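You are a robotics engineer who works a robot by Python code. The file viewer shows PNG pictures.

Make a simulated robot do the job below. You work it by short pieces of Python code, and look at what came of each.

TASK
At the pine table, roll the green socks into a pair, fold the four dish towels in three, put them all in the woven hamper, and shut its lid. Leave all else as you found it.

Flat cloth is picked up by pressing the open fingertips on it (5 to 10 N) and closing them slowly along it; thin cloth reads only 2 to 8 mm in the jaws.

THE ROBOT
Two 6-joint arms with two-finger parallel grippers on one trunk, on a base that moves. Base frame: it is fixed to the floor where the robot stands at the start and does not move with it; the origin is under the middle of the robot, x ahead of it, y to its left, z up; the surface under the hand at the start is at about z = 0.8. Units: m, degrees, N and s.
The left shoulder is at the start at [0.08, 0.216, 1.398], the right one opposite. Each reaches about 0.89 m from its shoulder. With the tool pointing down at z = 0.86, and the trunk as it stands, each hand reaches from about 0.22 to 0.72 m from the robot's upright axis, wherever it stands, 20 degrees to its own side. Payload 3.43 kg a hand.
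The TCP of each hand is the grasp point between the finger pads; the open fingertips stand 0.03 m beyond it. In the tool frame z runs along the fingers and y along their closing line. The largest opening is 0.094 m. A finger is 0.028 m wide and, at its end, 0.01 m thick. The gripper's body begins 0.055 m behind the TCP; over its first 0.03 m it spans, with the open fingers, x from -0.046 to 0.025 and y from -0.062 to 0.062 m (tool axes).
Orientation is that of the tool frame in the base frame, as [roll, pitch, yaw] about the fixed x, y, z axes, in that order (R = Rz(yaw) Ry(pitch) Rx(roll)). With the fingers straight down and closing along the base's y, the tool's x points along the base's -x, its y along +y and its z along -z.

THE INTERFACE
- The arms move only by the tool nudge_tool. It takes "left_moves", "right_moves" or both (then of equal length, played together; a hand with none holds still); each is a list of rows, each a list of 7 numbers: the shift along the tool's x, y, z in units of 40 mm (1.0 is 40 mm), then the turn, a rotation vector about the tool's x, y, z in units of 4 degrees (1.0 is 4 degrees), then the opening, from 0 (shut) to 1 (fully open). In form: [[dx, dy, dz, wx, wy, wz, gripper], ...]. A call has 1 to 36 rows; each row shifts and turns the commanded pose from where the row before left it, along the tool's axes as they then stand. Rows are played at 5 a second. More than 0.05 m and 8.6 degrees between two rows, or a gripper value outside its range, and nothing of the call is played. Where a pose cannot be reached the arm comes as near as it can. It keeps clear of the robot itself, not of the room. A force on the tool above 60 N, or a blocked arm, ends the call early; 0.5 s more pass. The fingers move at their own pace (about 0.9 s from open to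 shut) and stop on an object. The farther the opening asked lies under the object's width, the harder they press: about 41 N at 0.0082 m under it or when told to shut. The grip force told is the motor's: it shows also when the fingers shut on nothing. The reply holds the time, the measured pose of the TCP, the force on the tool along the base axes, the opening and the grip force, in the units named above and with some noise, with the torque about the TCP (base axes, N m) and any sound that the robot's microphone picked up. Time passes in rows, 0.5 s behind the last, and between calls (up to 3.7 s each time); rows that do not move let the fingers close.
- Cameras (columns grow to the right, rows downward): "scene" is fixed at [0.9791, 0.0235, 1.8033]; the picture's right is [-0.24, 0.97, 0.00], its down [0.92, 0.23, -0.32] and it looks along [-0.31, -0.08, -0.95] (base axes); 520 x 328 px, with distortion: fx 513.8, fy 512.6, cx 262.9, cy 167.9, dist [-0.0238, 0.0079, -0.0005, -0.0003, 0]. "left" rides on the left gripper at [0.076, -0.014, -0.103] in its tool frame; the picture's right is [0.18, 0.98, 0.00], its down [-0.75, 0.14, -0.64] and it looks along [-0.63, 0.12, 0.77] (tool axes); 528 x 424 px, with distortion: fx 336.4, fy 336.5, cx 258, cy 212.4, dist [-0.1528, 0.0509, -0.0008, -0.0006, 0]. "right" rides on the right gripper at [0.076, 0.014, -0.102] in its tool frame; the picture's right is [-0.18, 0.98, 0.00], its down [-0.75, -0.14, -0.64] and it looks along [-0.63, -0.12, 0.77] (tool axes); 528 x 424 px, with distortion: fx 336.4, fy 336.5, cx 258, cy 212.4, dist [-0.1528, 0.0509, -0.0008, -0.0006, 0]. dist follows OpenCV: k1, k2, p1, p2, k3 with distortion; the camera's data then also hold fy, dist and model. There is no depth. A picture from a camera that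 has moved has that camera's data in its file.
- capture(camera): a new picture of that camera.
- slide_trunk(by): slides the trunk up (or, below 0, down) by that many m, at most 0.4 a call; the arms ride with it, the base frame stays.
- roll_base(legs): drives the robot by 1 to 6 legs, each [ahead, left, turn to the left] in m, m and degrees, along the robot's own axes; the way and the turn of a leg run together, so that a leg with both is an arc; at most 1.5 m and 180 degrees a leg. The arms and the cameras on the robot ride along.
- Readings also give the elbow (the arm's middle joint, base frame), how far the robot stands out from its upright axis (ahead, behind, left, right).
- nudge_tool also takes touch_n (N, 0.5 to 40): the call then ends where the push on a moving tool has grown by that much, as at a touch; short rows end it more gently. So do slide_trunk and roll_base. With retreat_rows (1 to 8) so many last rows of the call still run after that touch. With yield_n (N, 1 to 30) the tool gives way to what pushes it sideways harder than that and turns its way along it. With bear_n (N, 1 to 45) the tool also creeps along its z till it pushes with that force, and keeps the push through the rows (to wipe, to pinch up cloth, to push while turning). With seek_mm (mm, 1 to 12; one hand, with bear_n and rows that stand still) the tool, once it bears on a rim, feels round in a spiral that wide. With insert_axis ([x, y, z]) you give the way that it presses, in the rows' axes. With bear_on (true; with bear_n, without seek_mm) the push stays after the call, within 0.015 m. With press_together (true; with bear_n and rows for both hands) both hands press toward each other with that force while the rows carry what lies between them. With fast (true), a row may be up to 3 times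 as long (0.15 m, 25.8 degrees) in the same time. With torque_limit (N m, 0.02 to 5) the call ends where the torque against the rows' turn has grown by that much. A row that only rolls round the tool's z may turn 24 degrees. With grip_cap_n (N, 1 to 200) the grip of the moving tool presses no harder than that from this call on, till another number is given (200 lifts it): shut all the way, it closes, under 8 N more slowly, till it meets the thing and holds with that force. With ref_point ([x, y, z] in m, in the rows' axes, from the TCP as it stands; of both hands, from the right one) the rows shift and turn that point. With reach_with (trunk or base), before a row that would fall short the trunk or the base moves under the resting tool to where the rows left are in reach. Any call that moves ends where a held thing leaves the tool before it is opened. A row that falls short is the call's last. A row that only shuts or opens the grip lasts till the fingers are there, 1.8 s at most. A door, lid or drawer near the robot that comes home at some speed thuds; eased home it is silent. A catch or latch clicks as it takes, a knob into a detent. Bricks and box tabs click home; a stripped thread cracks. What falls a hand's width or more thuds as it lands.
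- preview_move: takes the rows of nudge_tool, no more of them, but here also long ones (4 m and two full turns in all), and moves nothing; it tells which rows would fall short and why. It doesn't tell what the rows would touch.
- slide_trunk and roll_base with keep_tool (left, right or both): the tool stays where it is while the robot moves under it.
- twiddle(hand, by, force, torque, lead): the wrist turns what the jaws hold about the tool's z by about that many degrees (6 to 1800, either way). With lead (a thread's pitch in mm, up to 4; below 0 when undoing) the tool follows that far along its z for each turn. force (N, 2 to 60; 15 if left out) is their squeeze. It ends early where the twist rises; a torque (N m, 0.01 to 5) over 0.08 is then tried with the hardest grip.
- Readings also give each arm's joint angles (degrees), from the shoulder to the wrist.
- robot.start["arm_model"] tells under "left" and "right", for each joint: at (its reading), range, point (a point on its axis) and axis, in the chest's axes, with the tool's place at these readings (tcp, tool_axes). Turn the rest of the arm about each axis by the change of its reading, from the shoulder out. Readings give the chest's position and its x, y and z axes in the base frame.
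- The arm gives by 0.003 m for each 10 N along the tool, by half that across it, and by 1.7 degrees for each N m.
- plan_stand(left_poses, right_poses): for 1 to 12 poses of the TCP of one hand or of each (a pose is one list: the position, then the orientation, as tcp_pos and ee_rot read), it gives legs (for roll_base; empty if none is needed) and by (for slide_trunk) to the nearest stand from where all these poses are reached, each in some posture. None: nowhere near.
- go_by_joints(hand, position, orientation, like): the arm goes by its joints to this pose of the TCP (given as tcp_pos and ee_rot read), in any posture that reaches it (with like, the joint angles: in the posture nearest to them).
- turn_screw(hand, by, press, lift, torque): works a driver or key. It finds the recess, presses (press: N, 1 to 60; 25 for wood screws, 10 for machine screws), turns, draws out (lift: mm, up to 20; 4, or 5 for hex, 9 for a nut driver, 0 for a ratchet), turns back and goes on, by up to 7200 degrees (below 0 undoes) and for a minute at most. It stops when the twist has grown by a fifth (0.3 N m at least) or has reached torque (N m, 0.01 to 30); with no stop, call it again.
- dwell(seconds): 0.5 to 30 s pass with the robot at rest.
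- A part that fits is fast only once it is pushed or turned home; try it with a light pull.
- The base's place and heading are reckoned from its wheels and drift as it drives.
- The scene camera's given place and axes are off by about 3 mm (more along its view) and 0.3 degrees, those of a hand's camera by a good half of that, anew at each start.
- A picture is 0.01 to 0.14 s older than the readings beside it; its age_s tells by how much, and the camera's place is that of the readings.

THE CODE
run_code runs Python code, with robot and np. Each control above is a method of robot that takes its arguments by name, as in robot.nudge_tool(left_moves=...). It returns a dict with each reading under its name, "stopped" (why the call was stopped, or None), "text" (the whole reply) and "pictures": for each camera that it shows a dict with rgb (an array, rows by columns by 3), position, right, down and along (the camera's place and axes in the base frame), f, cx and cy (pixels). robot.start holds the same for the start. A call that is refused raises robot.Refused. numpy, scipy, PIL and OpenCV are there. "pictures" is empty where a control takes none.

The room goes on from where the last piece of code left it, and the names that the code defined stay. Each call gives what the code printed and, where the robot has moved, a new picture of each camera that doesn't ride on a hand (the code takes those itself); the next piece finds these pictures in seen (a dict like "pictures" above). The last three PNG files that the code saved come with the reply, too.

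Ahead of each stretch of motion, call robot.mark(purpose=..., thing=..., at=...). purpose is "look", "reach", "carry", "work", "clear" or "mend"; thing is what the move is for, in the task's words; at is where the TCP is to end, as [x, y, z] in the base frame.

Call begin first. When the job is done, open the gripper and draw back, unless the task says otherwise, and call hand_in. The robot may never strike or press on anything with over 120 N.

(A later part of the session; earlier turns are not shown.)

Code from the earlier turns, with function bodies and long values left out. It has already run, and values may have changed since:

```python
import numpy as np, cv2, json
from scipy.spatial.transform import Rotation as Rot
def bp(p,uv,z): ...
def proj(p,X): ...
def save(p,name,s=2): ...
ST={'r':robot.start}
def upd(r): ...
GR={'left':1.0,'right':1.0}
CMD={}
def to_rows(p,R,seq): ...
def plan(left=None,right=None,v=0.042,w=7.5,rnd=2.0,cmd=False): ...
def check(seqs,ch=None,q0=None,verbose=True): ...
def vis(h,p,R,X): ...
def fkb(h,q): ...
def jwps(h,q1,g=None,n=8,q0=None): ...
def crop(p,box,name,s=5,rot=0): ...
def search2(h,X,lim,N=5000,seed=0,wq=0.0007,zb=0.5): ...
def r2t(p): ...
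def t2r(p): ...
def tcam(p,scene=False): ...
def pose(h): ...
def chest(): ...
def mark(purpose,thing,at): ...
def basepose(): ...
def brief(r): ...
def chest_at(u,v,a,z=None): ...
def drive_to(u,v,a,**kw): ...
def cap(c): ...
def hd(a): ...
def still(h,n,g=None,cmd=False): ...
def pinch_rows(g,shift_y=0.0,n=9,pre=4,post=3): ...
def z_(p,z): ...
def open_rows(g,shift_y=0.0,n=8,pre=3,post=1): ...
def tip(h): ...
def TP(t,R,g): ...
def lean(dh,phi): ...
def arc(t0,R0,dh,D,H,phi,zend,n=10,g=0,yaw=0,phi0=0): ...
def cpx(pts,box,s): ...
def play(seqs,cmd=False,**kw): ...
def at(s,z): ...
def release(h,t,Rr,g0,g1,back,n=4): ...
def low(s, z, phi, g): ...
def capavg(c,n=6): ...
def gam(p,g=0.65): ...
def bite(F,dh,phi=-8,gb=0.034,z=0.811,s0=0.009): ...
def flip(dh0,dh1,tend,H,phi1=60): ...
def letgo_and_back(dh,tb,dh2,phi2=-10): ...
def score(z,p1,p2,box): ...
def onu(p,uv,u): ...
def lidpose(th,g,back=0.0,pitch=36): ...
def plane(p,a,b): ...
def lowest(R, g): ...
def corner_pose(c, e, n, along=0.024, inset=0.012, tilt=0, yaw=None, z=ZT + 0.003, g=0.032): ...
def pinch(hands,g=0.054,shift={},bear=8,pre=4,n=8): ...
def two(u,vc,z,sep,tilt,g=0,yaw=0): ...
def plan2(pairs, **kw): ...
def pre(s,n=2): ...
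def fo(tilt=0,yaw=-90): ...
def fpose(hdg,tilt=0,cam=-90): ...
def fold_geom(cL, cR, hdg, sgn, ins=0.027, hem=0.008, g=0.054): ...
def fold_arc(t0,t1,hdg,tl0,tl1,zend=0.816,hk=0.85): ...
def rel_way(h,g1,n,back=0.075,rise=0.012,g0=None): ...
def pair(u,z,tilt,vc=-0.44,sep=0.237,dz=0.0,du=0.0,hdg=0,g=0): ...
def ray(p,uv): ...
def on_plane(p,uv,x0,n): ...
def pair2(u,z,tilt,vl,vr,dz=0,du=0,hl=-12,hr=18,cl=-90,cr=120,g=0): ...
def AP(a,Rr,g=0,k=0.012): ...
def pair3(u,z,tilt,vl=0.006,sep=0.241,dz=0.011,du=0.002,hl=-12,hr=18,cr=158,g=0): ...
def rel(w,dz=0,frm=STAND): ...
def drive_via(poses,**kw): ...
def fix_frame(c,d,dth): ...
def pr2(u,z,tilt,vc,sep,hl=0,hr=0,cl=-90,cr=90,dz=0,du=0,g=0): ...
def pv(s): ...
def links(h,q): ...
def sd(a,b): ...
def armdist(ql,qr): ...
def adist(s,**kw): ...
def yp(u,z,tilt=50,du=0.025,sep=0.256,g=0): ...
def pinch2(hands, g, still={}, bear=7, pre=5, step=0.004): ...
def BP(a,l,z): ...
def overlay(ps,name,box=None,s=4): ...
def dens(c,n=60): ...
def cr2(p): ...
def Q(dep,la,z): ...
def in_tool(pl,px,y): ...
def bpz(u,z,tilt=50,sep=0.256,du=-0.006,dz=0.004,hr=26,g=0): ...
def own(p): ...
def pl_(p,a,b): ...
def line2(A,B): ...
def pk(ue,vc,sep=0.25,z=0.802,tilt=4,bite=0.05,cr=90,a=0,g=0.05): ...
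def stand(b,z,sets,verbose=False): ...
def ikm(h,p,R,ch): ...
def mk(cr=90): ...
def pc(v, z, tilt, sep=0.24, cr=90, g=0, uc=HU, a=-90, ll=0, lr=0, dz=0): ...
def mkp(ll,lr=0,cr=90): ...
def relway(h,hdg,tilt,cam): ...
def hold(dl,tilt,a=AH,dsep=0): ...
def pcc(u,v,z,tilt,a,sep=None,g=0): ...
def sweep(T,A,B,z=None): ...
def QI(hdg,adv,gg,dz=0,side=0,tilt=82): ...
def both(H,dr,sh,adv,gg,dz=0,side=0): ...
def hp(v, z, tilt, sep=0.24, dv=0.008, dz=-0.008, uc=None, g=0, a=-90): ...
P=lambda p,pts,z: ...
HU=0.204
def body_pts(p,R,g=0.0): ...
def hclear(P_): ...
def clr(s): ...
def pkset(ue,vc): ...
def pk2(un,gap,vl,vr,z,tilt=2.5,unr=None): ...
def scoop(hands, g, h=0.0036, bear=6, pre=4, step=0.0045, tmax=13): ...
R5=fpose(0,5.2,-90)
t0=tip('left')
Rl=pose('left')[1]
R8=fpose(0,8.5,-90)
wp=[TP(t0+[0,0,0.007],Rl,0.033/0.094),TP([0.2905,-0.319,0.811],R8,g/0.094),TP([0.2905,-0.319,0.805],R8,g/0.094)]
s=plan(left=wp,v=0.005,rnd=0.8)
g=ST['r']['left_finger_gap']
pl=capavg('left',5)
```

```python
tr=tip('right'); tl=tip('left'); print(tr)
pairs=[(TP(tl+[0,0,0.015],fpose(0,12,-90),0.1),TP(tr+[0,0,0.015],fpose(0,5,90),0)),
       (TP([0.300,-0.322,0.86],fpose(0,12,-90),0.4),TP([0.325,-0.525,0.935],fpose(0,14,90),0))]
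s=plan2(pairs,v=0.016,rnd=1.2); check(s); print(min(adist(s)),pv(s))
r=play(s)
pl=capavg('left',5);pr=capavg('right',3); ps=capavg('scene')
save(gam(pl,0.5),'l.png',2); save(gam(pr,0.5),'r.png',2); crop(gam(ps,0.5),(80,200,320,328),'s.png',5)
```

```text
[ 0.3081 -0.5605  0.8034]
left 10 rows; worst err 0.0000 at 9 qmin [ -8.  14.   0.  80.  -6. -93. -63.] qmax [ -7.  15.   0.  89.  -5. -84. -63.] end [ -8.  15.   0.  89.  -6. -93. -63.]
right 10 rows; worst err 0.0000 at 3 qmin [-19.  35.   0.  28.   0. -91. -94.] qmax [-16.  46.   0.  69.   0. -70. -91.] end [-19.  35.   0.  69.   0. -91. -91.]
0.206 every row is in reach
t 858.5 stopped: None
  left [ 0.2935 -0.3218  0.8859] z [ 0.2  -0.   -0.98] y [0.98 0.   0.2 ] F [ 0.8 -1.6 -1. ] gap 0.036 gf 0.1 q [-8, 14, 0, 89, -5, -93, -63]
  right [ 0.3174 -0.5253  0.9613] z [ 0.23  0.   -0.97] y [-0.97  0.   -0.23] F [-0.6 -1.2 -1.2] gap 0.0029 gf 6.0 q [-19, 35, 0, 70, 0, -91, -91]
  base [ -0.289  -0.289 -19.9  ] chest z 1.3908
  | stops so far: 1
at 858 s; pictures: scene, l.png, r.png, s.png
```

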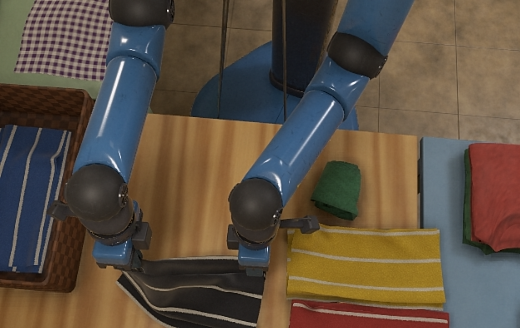

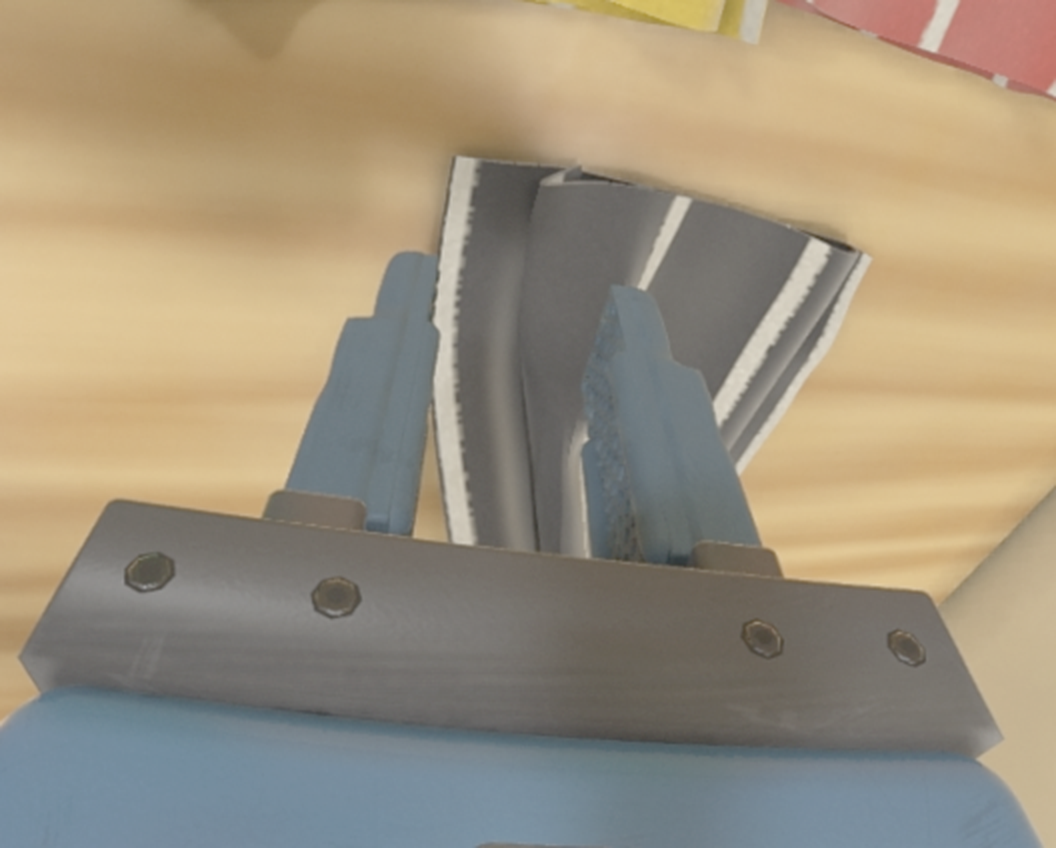

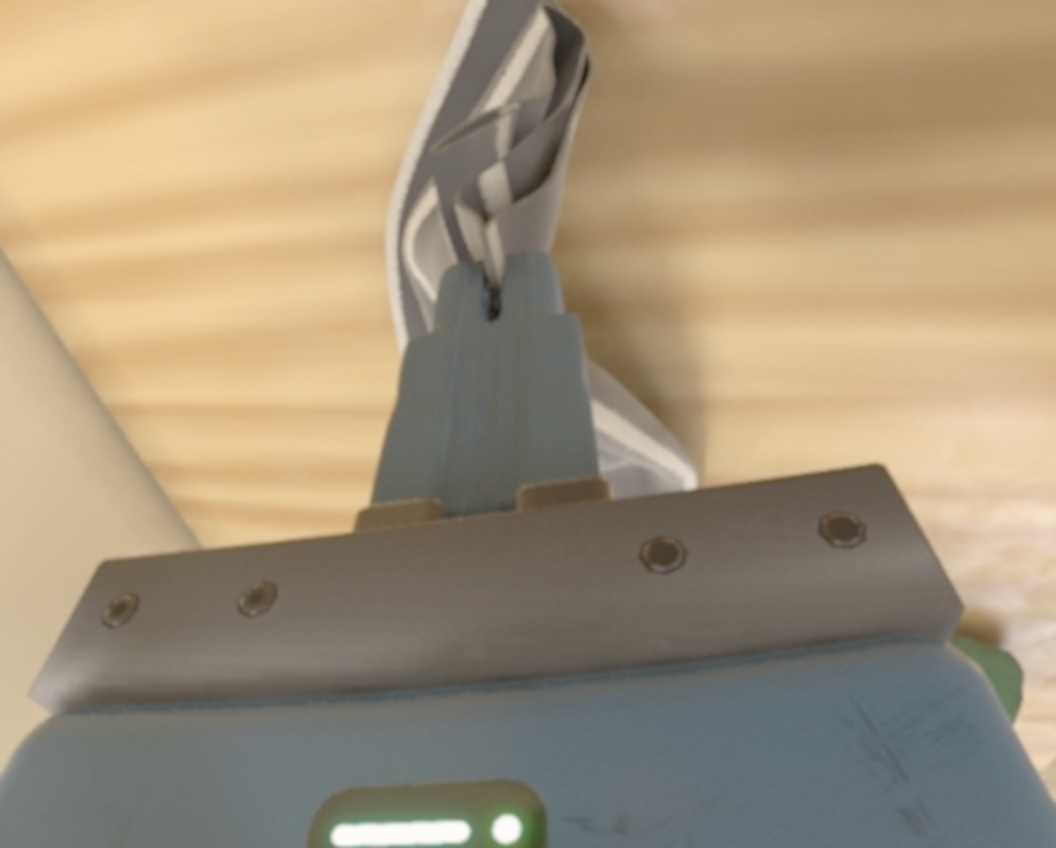

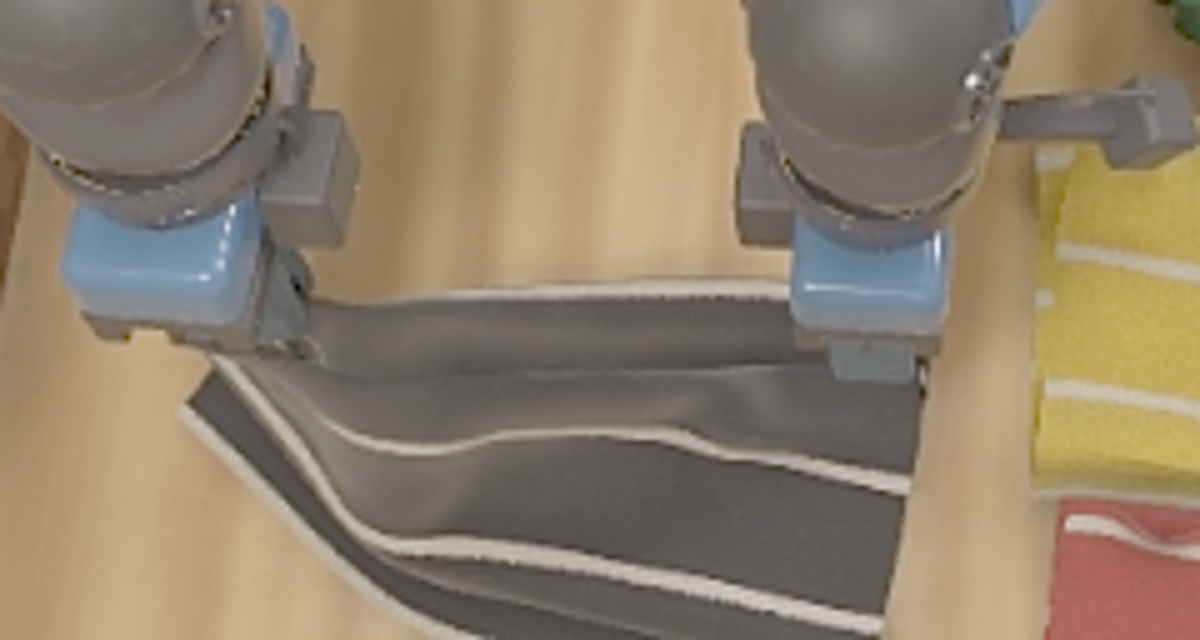

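```python
def curve3(pa,pts_a,pb,poly_b,zs=np.arange(0.80,0.96,0.001)):
    poly=np.array(poly_b,float); D=np.concatenate([np.linspace(a,b,50) for a,b in zip(poly[:-1],poly[1:])]); out=[]
    for px in pts_a:
        X=np.array([bp(pa,px,z)[0] for z in zs]); uv=proj(pb,X)
        d=np.linalg.norm(uv[:,None]-D[None],axis=2).min(1); i=d.argmin(); out.append((X[i].round(3),round(float(d[i]),1)))
    return out
sc=lambda L:[(80+x/5,200+y/5) for x,y in L]
for o in curve3(ps,sc([(785,280),(720,279),(640,280),(560,284),(480,289),(410,296)]),pl,[(x/2,y/2) for x,y in [(455,157),(445,230),(438,300),(432,400),(438,470),(447,540),(465,620)]]): print(o)
print(P(pl,[(455,157),(445,230),(438,300)],0.803))
```

```text
(array([ 0.288, -0.358,  0.827]), 0.2)
(array([ 0.291, -0.382,  0.831]), 0.2)
(array([ 0.296, -0.41 ,  0.844]), 0.1)
(array([ 0.303, -0.437,  0.863]), 0.9)
(array([ 0.304, -0.469,  0.845]), 8.0)
(array([ 0.307, -0.498,  0.828]), 11.8)
[array([ 0.291, -0.306,  0.803]), array([ 0.291, -0.328,  0.803]), array([ 0.292, -0.352,  0.803])]
at 858 s; pictures: none, as the robot has not moved
```

```python
def LF(u,v,z,tilt,g,hdg=0,cam=-90):
    # pose by the lower (near) finger's inner tip edge
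    Rm=fpose(hdg,tilt,cam); k=1 if Rm[2,1]>0 else -1
    return TP(np.array([u,v,z])+k*Rm[:,1]*g/2,Rm,g/0.094)
wp=[LF(0.262,-0.345,0.835,32,0.030),LF(0.272,-0.365,0.811,48,0.028)]
s=plan(left=wp,v=0.016,w=6,rnd=1.0); check(s); print(min(adist(s)),pv(s))
r=play(s)
pl=capavg('left',5); ps=capavg('scene')
save(gam(pl,0.5),'l.png',2); crop(gam(ps,0.5),(80,180,320,328),'s.png',5)
```

```text
left 7 rows; worst err 0.0000 at 4 qmin [-26.  -0.   0.  88. -39. -90. -62.] qmax [ -9.  12.   0.  96.  -7. -57. -32.] end [-26.  -0.   0.  88. -39. -57. -32.]
0.206 every row is in reach
t 860.3 stopped: None
  left [ 0.259  -0.3652  0.8413] z [ 0.75  0.   -0.67] y [ 0.67 -0.01  0.75] F [ 0.7 -2.5  2. ] gap 0.0299 gf 0.1 q [-26, 0, 0, 88, -40, -57, -32]
  right [ 0.3173 -0.5252  0.9613] z [ 0.23  0.   -0.97] y [-0.97  0.   -0.23] F [-0.1 -0.9 -0.8] gap 0.0029 gf 5.5 q [-19, 35, 0, 70, 0, -91, -90]
  base [ -0.289  -0.289 -19.9  ] chest z 1.3908
  | stops so far: 1
at 860 s; pictures: scene, l.png, s.png
```

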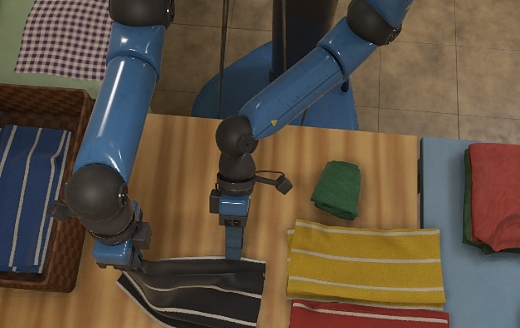

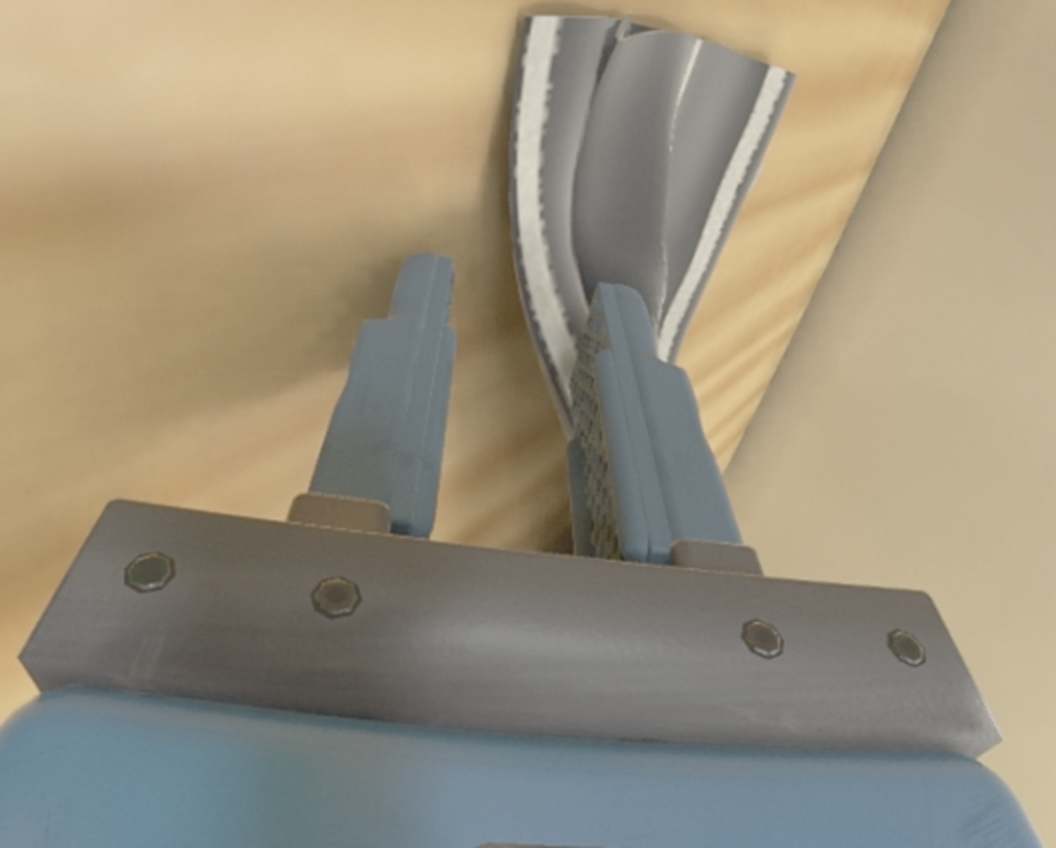

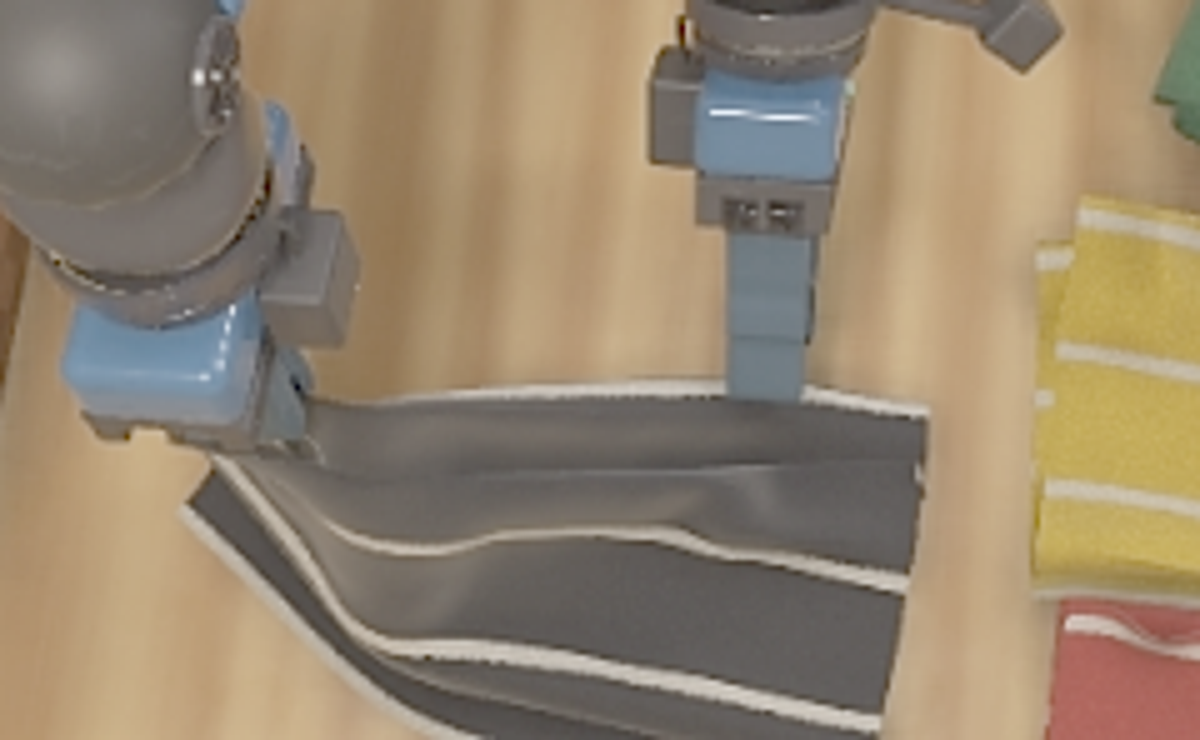

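```python
sc=lambda L:[(80+x/5,180+y/5) for x,y in L]
for o in curve3(ps,sc([(928,408),(880,400),(840,391),(808,386),(720,380),(640,380),(560,384)]),pl,[(x/2,y/2) for x,y in [(525,16),(514,100),(508,160),(512,240),(522,300),(540,365),(568,435),(590,490)]]): print(o)
```

```text
(array([ 0.291, -0.303,  0.802]), 11.5)
(array([ 0.289, -0.322,  0.804]), 0.4)
(array([ 0.288, -0.337,  0.807]), 0.2)
(array([ 0.287, -0.35 ,  0.811]), 0.3)
(array([ 0.291, -0.382,  0.827]), 0.2)
(array([ 0.296, -0.41 ,  0.846]), 0.2)
(array([ 0.3  , -0.44 ,  0.843]), 29.9)
at 860 s; pictures: none, as the robot has not moved
```

```python
wp=[LF(0.278,-0.379,0.8100,48,0.040),LF(0.308,-0.379,0.8100,48,0.040),LF(0.309,-0.360,0.8105,48,0.030),LF(0.309,-0.331,0.8110,48,0.022)]
s=plan(left=wp,v=0.008,w=6,rnd=0.8); check(s); print(min(adist(s)),pv(s))
r=play(s)
pl=capavg('left',5); ps=capavg('scene')
crop(gam(pl,0.5),(130,40,430,270),'l.png',4); crop(gam(ps,0.5),(80,180,320,328),'s.png',5)
```

```text
left 13 rows; worst err 0.0000 at 1 qmin [-26.   0.   0.  82. -40. -57. -39.] qmax [-18.   6.   0.  87. -35. -52. -31.] end [-18.   0.   0.  87. -35. -52. -39.]
0.195 every row is in reach
t 863.3 stopped: None
  left [ 0.294  -0.3303  0.8391] z [ 0.74  0.   -0.67] y [0.67 0.01 0.74] F [ 0.  -5.3  0.1] gap 0.02 gf 0.1 q [-18, 0, 0, 87, -35, -52, -39]
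  right [ 0.3174 -0.5252  0.9613] z [ 0.23  0.   -0.97] y [-0.97  0.   -0.23] F [-0.2 -0.9 -0.8] gap 0.0029 gf 5.5 q [-19, 35, 0, 70, 0, -91, -90]
  base [ -0.289  -0.289 -19.9  ] chest z 1.3908
  | stops so far: 1
at 863 s; pictures: scene, l.png, s.png
```

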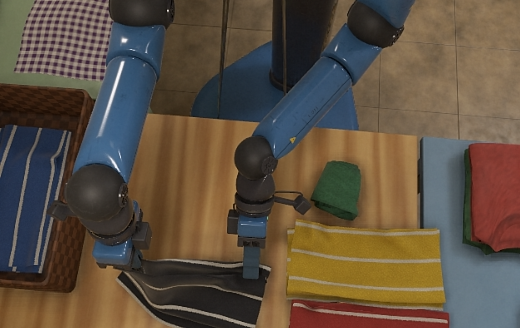

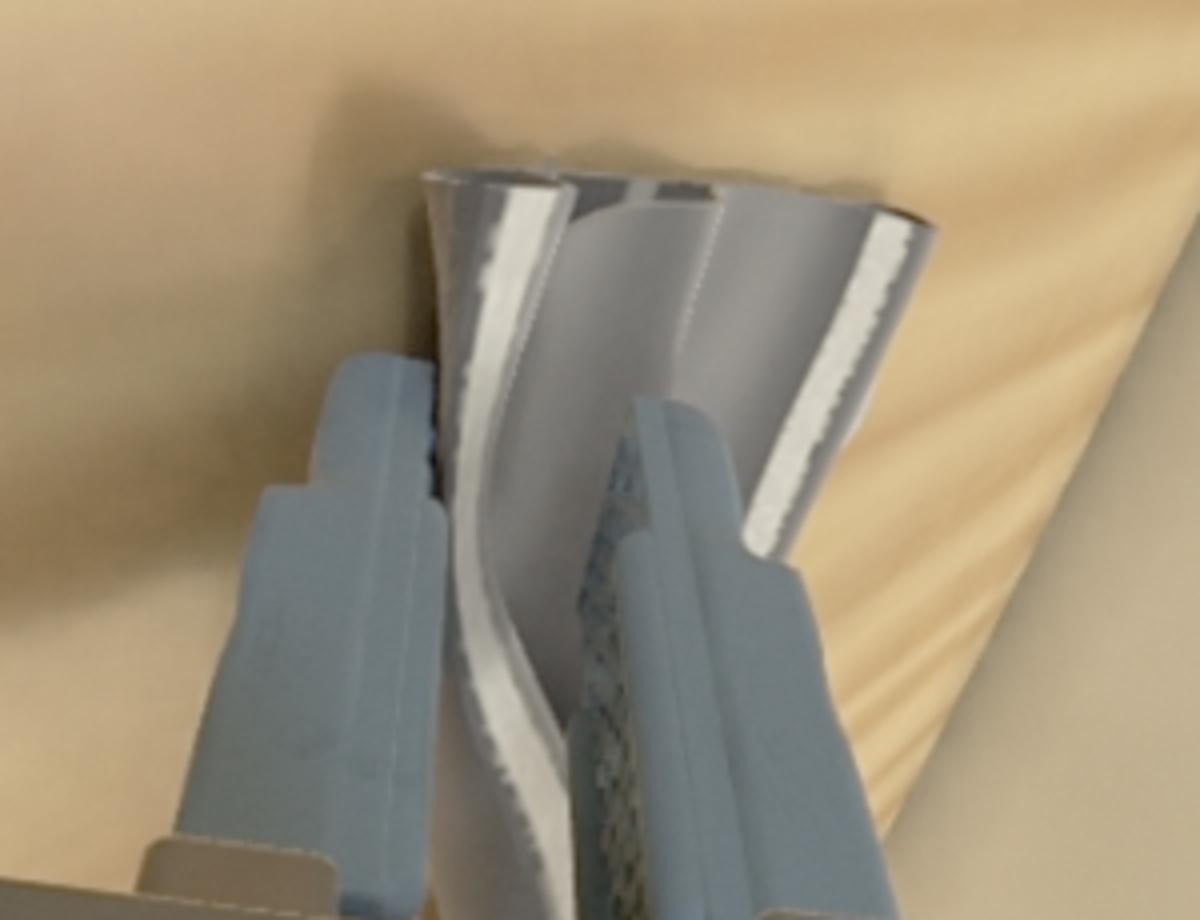

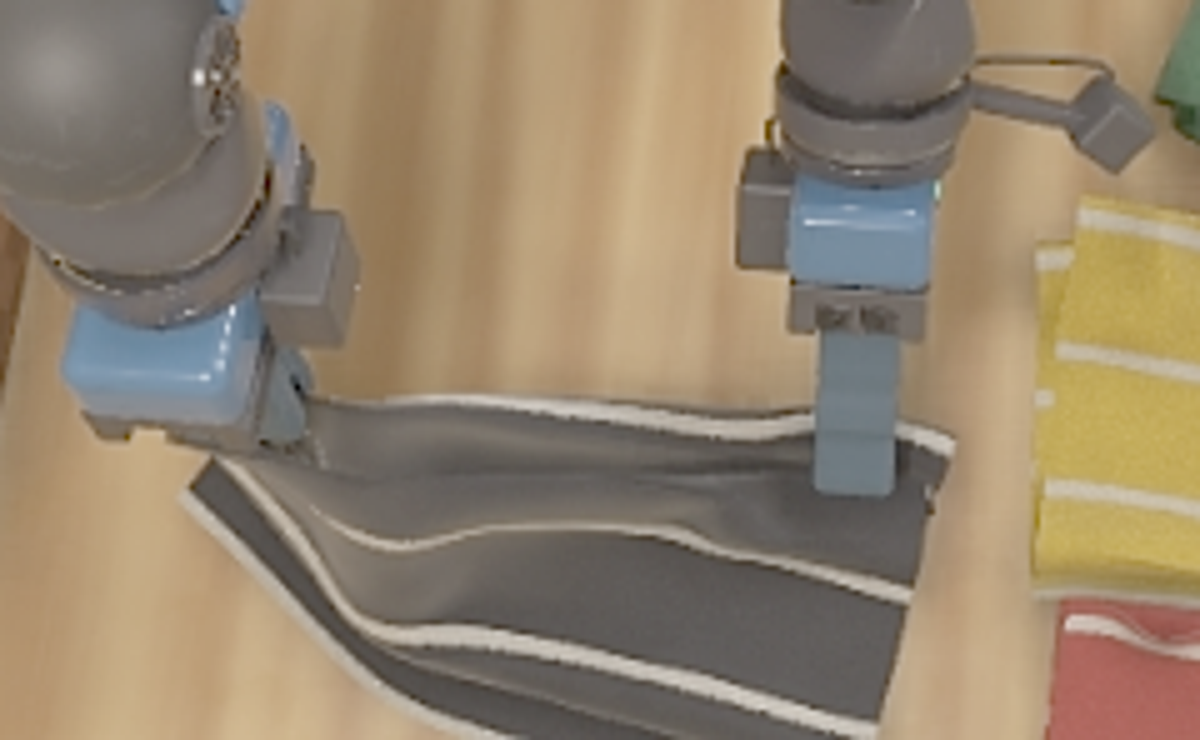

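```python
seq=[LF(0.310,-0.327,0.811,48,0.020),LF(0.311,-0.323,0.811,48,0.016),LF(0.311,-0.322,0.811,48,0.012)]
e=LF(0.311,-0.322,0.811,48,0.004); seq+=[(e[0],e[1],0)]*5
r=play({'left':seq})
pl=capavg('left',5); ps=capavg('scene')
crop(gam(pl,0.5),(130,40,430,270),'l.png',4); crop(gam(ps,0.5),(80,180,320,328),'s.png',5)
```

```text
t 865.0 stopped: None
  left [ 0.2898 -0.3222  0.8327] z [ 0.75 -0.   -0.67] y [ 0.67 -0.    0.75] F [ 1.7 -3.8  0.6] gap 0.0026 gf 40.9 q [-17, -1, 0, 87, -36, -50, -39]
  right [ 0.3174 -0.5252  0.9611] z [ 0.23  0.   -0.97] y [-0.97  0.   -0.23] F [-0.2 -0.6 -1. ] gap 0.0029 gf 5.7 q [-19, 35, 0, 70, 0, -91, -91]
  base [ -0.289  -0.289 -19.9  ] chest z 1.3908
  | stops so far: 1
at 865 s; pictures: scene, l.png, s.png
```

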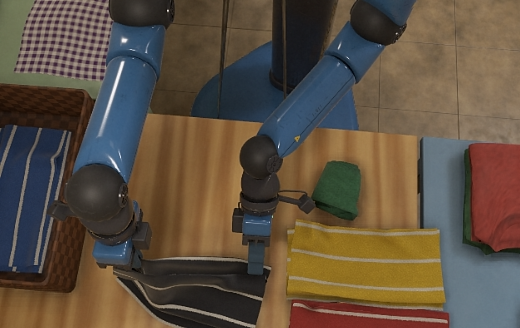

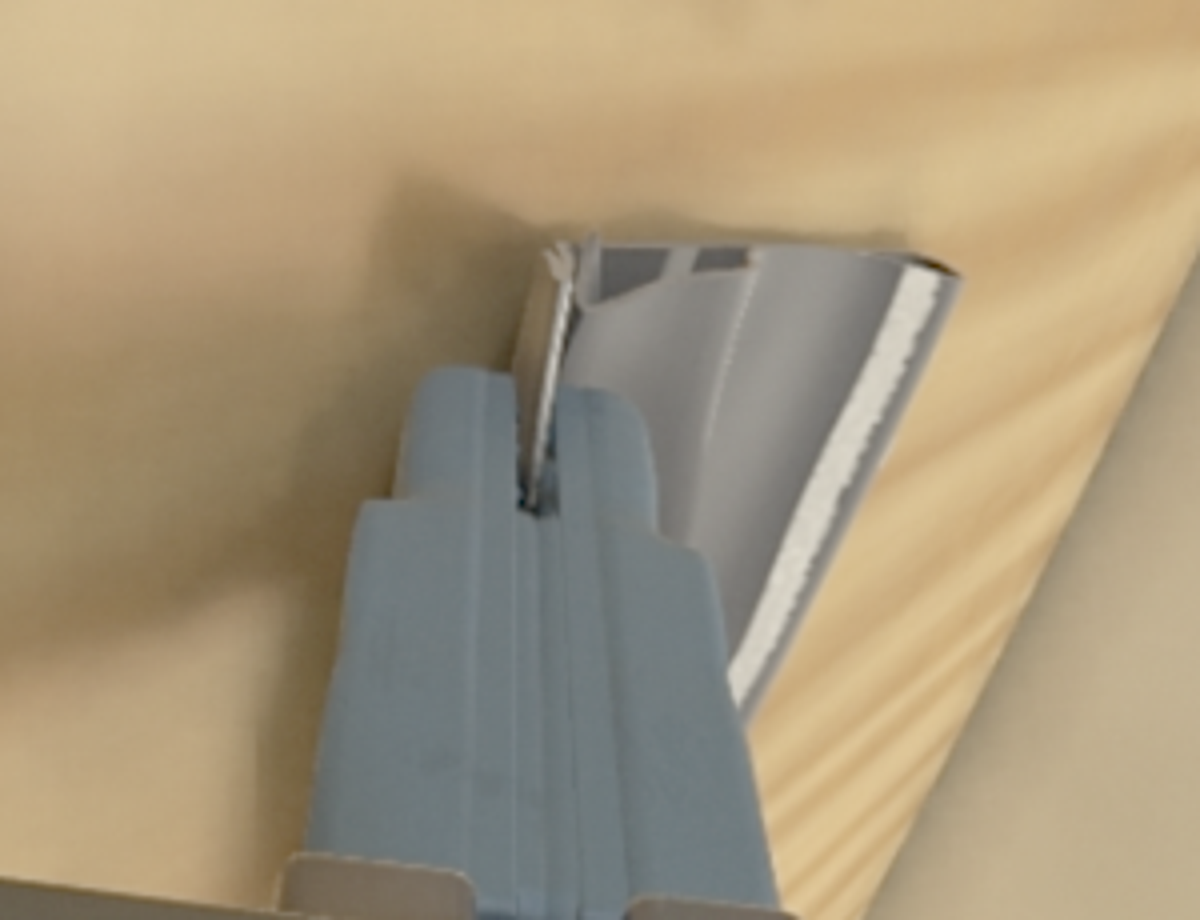

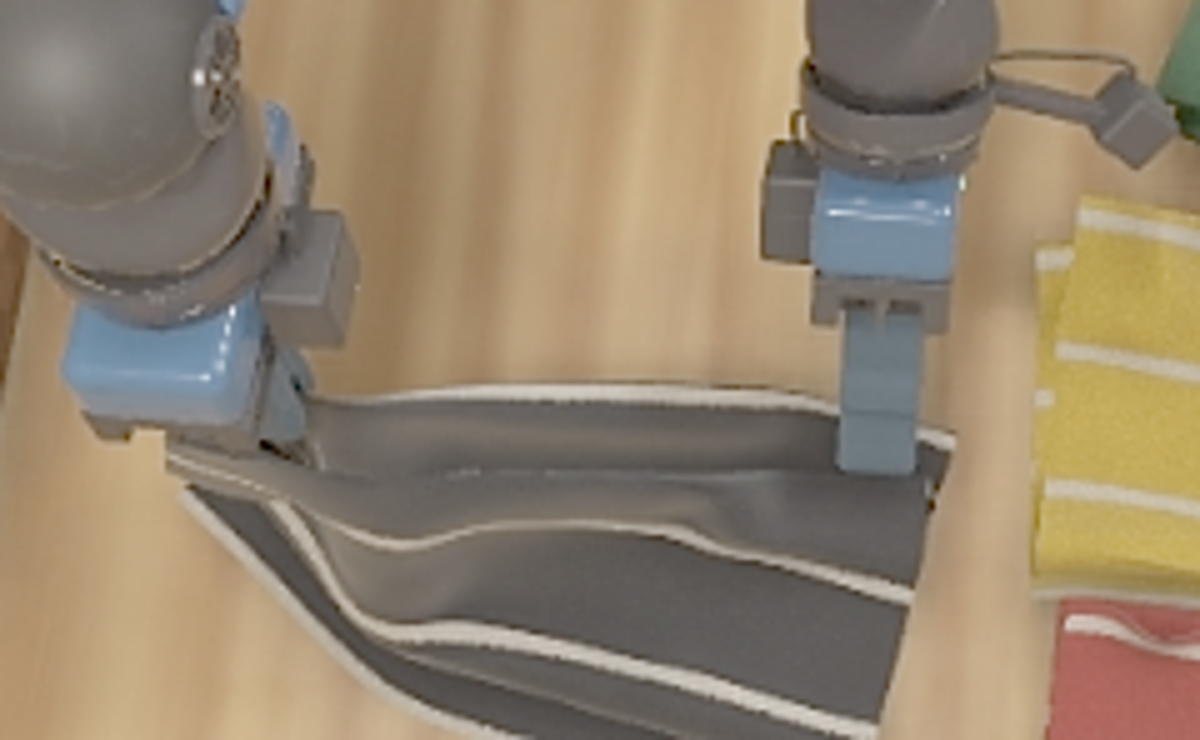

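```python
SEP=0.234
mark('carry','black dish towel',np.array([0.32,-0.84,0.88]))
pairs=[(TP([0.320,-0.318,0.86],fpose(0,40,-90),0),TP([0.328,-0.535,0.945],fpose(0,18,90),0)),
       pcc(0.335,-0.432,0.975,30,0),pcc(0.335,-0.432,1.04,34,0),pcc(0.30,-0.435,1.115,44,-4)]
s=plan2(pairs,v=0.018,w=5,rnd=1.5); check(s); print(min(adist(s)),pv(s))
print([round(float(np.linalg.norm((a[0]+0.03*a[1][:,2])-(b[0]+0.03*b[1][:,2]))),3) for a,b in zip(s['left'],s['right'])])
r=play(s)
pl=capavg('left',3);pr=capavg('right',3); ps=capavg('scene',3)
save(gam(pl,0.5),'l.png',2); save(gam(pr,0.5),'r.png',2); crop(gam(ps,0.5),(40,140,340,328),'s.png',4)
```

```text
left 20 rows; worst err 0.0000 at 17 qmin [ -17.   -1.    0.   88.  -34. -103.  -72.] qmax [-10.  16.   0. 129. -15. -52. -41.] end [ -14.   15.    0.  129.  -21. -103.  -72.]
right 20 rows; worst err 0.0000 at 17 qmin [-19.  23.   0.  70.  -1. -94. -93.] qmax [-17.  35.   0. 115.   2. -84. -89.] end [-17.  23.   0. 115.  -1. -94. -89.]
0.229 every row is in reach
[0.235, 0.234, 0.233, 0.232, 0.231, 0.23, 0.229, 0.23, 0.231, 0.233, 0.234, 0.234, 0.234, 0.234, 0.234, 0.234, 0.234, 0.234, 0.234, 0.234]
t 869.5 stopped: None
  left [ 0.2883 -0.3168  1.1371] z [ 0.69 -0.05 -0.72] y [ 0.72 -0.05  0.69] F [ 1.5 -3.3 -2.4] gap 0.0026 gf 41.2 q [-14, 15, 0, 129, -21, -103, -72]
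  right [ 0.271  -0.5502  1.1368] z [ 0.69 -0.05 -0.72] y [-0.72  0.05 -0.7 ] F [ 0.4  0.7 -1.8] gap 0.0029 gf 5.0 q [-17, 23, 0, 115, -1, -94, -89]
  base [ -0.289  -0.289 -19.9  ] chest z 1.3908
  | stops so far: 1
at 872 s; pictures: scene, l.png, r.png, s.png
```

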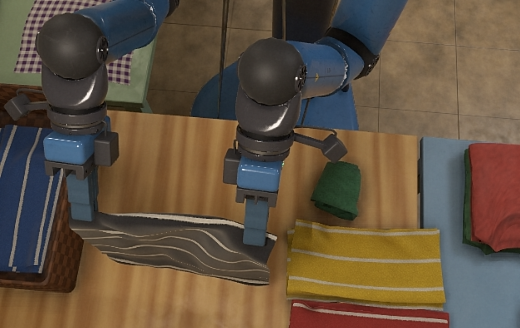

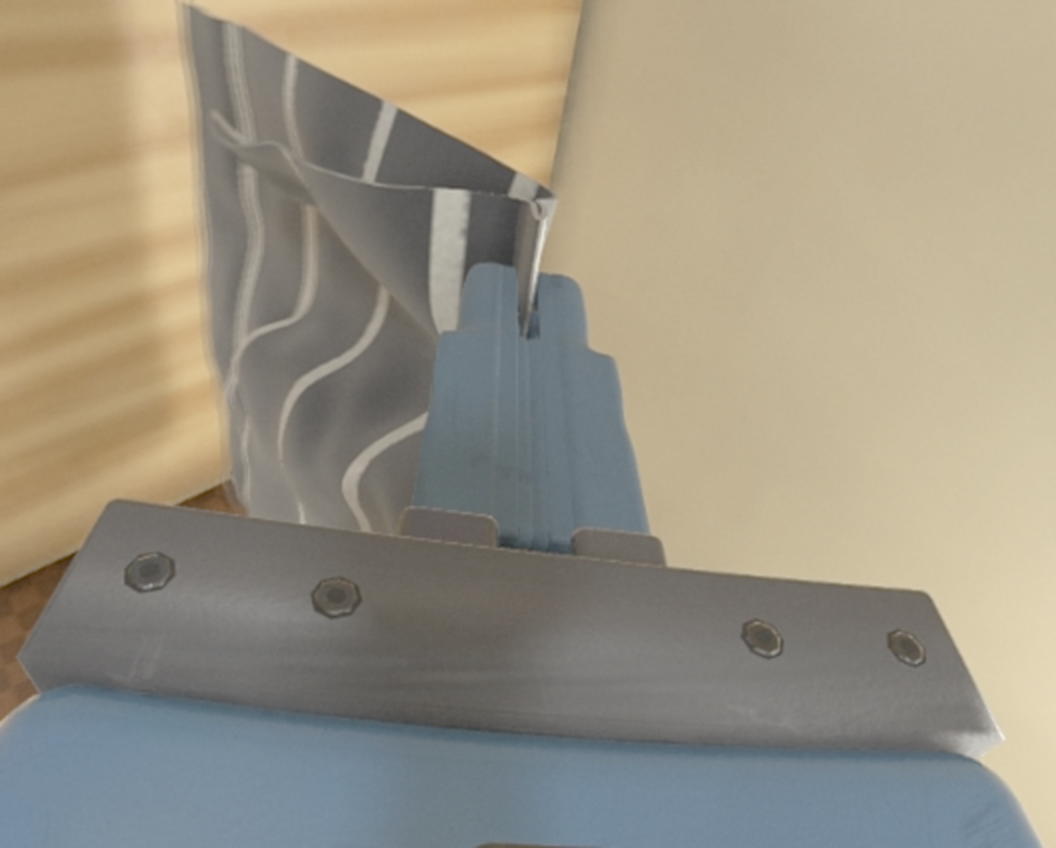

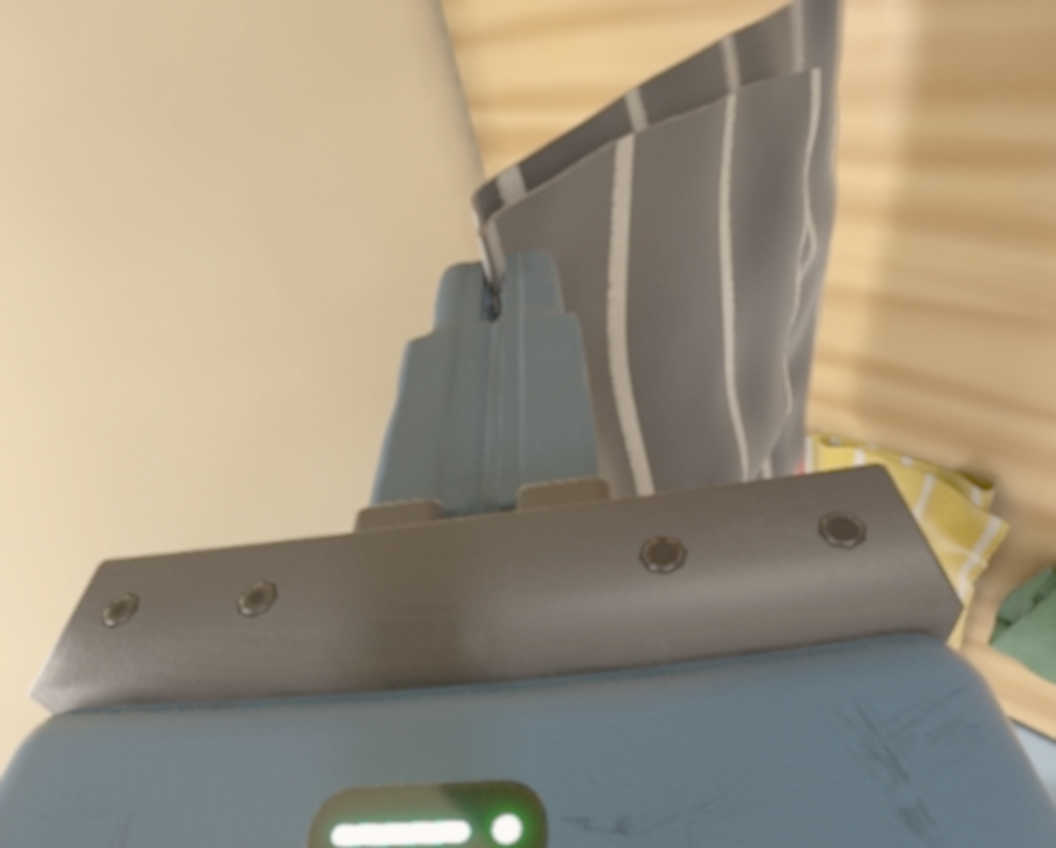

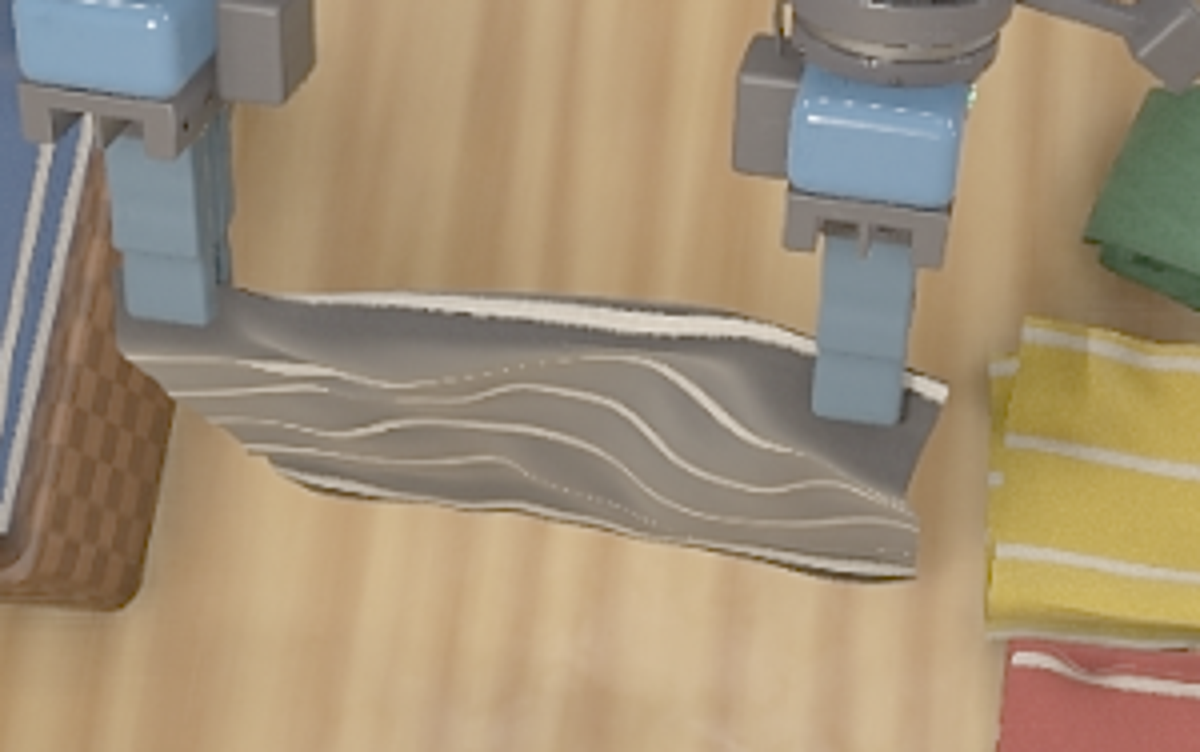

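```python
SEP=0.240
T=pcc(0.30,-0.40,1.215,56,-38)
s=plan2([T],v=0.018,w=4,rnd=2.0); check(s); print(min(adist(s)),pv(s))
print(stand((-0.235,-0.33,-57),1.39,{'z':[pcc(HU,-0.80,1.21,54,-90),pcc(HU,-0.86,1.11,42,-90),pcc(HU,-0.715,0.97,25,-90),pcc(HU,-0.85,0.85,20,-90)]},verbose=True))
r=play(s)
r=drive_to(-0.2475,-0.325,-57)
fix_frame(np.array([0.19,-0.8,0.9]),np.array([0.0125,-0.005,0]),0.0)
print(tip('left'),tip('right'))
pl=capavg('left',3);pr=capavg('right',3); ps=capavg('scene',3)
save(gam(pl,0.5),'l.png',2); save(gam(pr,0.5),'r.png',2)
```

```text
left 12 rows; worst err 0.0000 at 0 qmin [ -14.   15.    0.  127.  -20. -103. -102.] qmax [  9.  26.   0. 132.  22. -99. -73.] end [   9.   26.    0.  127.   22.  -99. -102.]
right 12 rows; worst err 0.0000 at 0 qmin [ -42.   23.    0.  116.  -49. -107.  -88.] qmax [-18.  28.   0. 124.  -2. -94. -64.] end [ -42.   28.    0.  123.  -49. -107.  -64.]
0.226 every row is in reach
z [  12   37    0  105   35  -96 -116] [ -45   36    0  106  -58 -111  -50] 0.208
z [   5   39    0   86   25  -90 -121] [ -35   33    0   98  -40 -107  -43] 0.201
z [  12   23    0   94   18  -98 -129] [ -44   22    0   96  -26 -110  -23] 0.18
z [   1   47    0   32   13  -63 -129] [-28  28   0  65 -17 -84 -29] 0.203
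[4]
t 874.7 stopped: None
  left [ 0.3536 -0.2897  1.2315] z [ 0.66 -0.51 -0.56] y [ 0.44 -0.34  0.83] F [ 0.5 -4.  -3.3] gap 0.0026 gf 41.3 q [9, 25, 0, 128, 22, -99, -102]
  right [ 0.206  -0.4791  1.2322] z [ 0.65 -0.51 -0.56] y [-0.44  0.35 -0.83] F [ 1.2  0.  -4.6] gap 0.0029 gf 5.9 q [-42, 28, 0, 124, -48, -107, -64]
  base [ -0.289  -0.289 -19.9  ] chest z 1.3908
  | stops so far: 1
t 877.3 stopped: None
  left [ 0.2642 -0.712   1.2316] z [ 0.22 -0.8  -0.55] y [ 0.14 -0.54  0.83] F [-1.4 -4.1 -2.7] gap 0.0026 gf 40.9 q [9, 25, 0, 128, 22, -99, -102]
  right [ 0.0316 -0.774   1.2323] z [ 0.22 -0.8  -0.56] y [-0.14  0.54 -0.83] F [ 0.3 -0.9 -2.7] gap 0.0029 gf 5.4 q [-42, 28, 0, 124, -48, -107, -64]
  base [ -0.252  -0.327 -57.   ] chest z 1.3908
  | stops so far: 1
[ 0.2832 -0.7411  1.215 ] [ 0.0506 -0.803   1.2155]
at 880 s; pictures: scene, l.png, r.png
```

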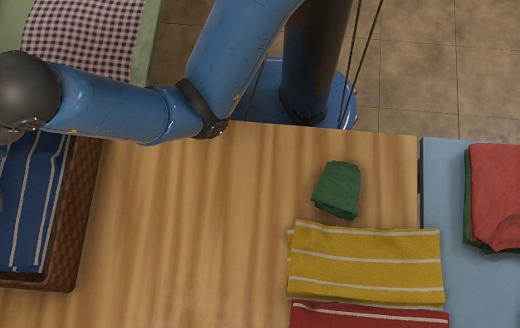

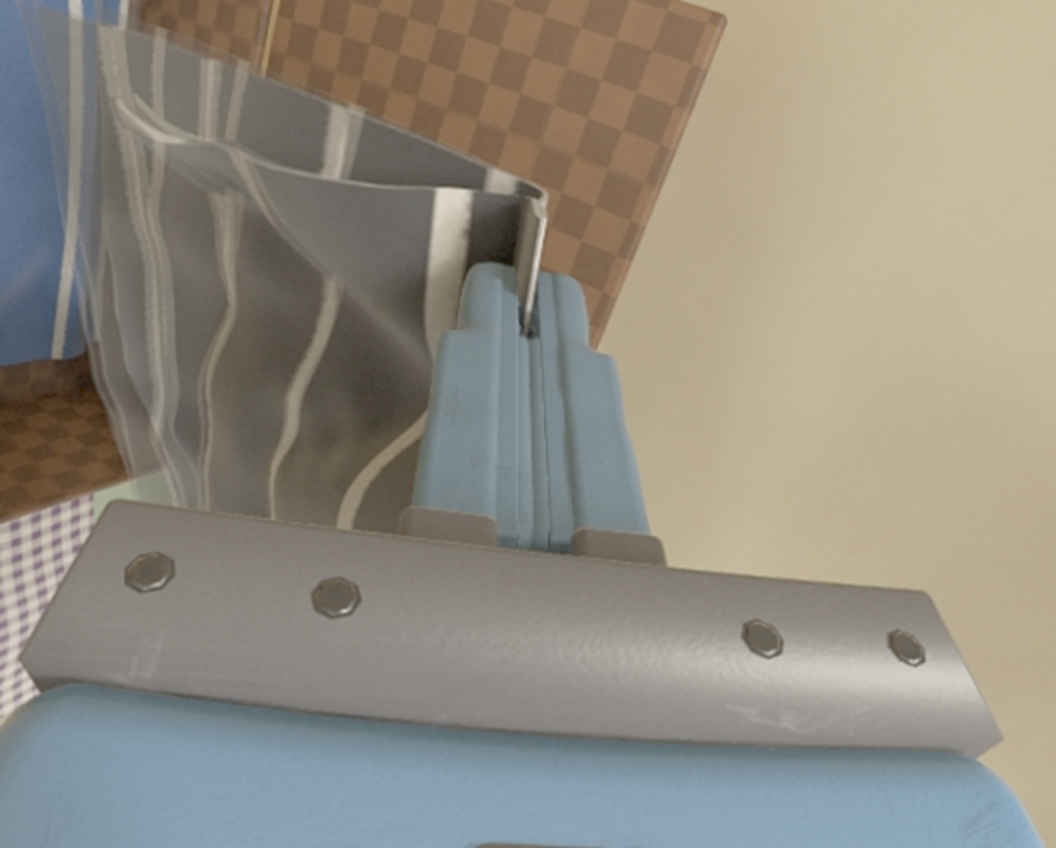

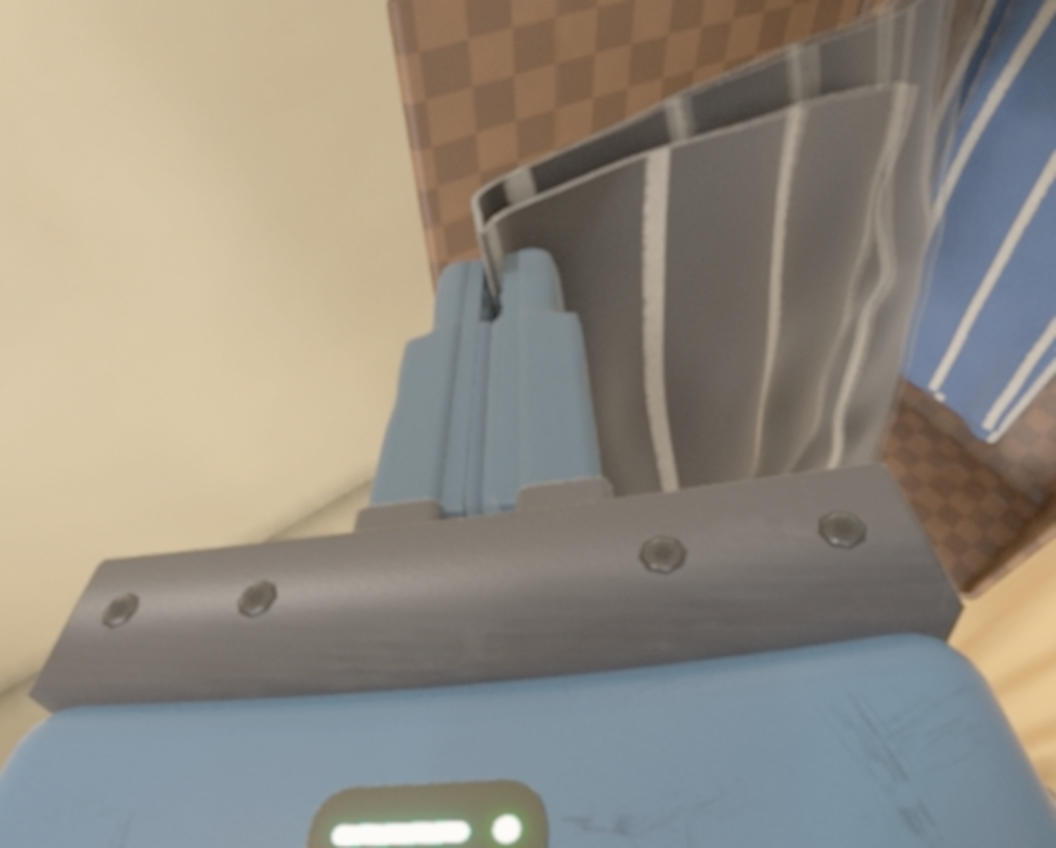

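```python
HU=0.203
pairs=[pcc(HU,-0.79,1.205,55,-89),pcc(HU,-0.815,1.16,49,-90),pcc(HU,-0.845,1.125,44,-90)]
s=plan2(pairs,v=0.012,w=3,rnd=2.5); check(s); print(min(adist(s)),pv(s),clr(s))
r=play(s)
_=capavg('scene',4)
pl=capavg('left',3);pr=capavg('right',3); ps=capavg('scene',3)
save(gam(pl,0.5),'l.png',2); save(gam(pr,0.5),'r.png',2)
```

```text
left 17 rows; worst err 0.0000 at 16 qmin [   7.   26.    0.   91.   23.  -99. -120.] qmax [  13.   38.    0.  127.   35.  -91. -102.] end [   7.   38.    0.   91.   26.  -91. -120.]
right 17 rows; worst err 0.0000 at 0 qmin [ -46.   28.    0.  100.  -58. -110.  -64.] qmax [ -37.   34.    0.  123.  -43. -107.  -43.] end [ -37.   33.    0.  100.  -43. -108.  -43.]
0.201 every row is in reach {'left': 0.07, 'right': 0.07}
t 883.6 stopped: None
  left [ 0.3222 -0.8251  1.1462] z [-0.   -0.69 -0.72] y [-0.   -0.72  0.69] F [-0.9 -1.6  0.1] gap 0.0026 gf 40.9 q [7, 38, 0, 91, 26, -92, -120]
  right [ 0.0829 -0.8247  1.1463] z [ 0.   -0.7  -0.72] y [ 0.    0.72 -0.7 ] F [-0.9  1.6 -1. ] gap 0.0029 gf 4.9 q [-37, 32, 0, 100, -43, -108, -43]
  base [ -0.239  -0.332 -57.   ] chest z 1.3908
  | stops so far: 1
at 884 s; pictures: scene, l.png, r.png
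```

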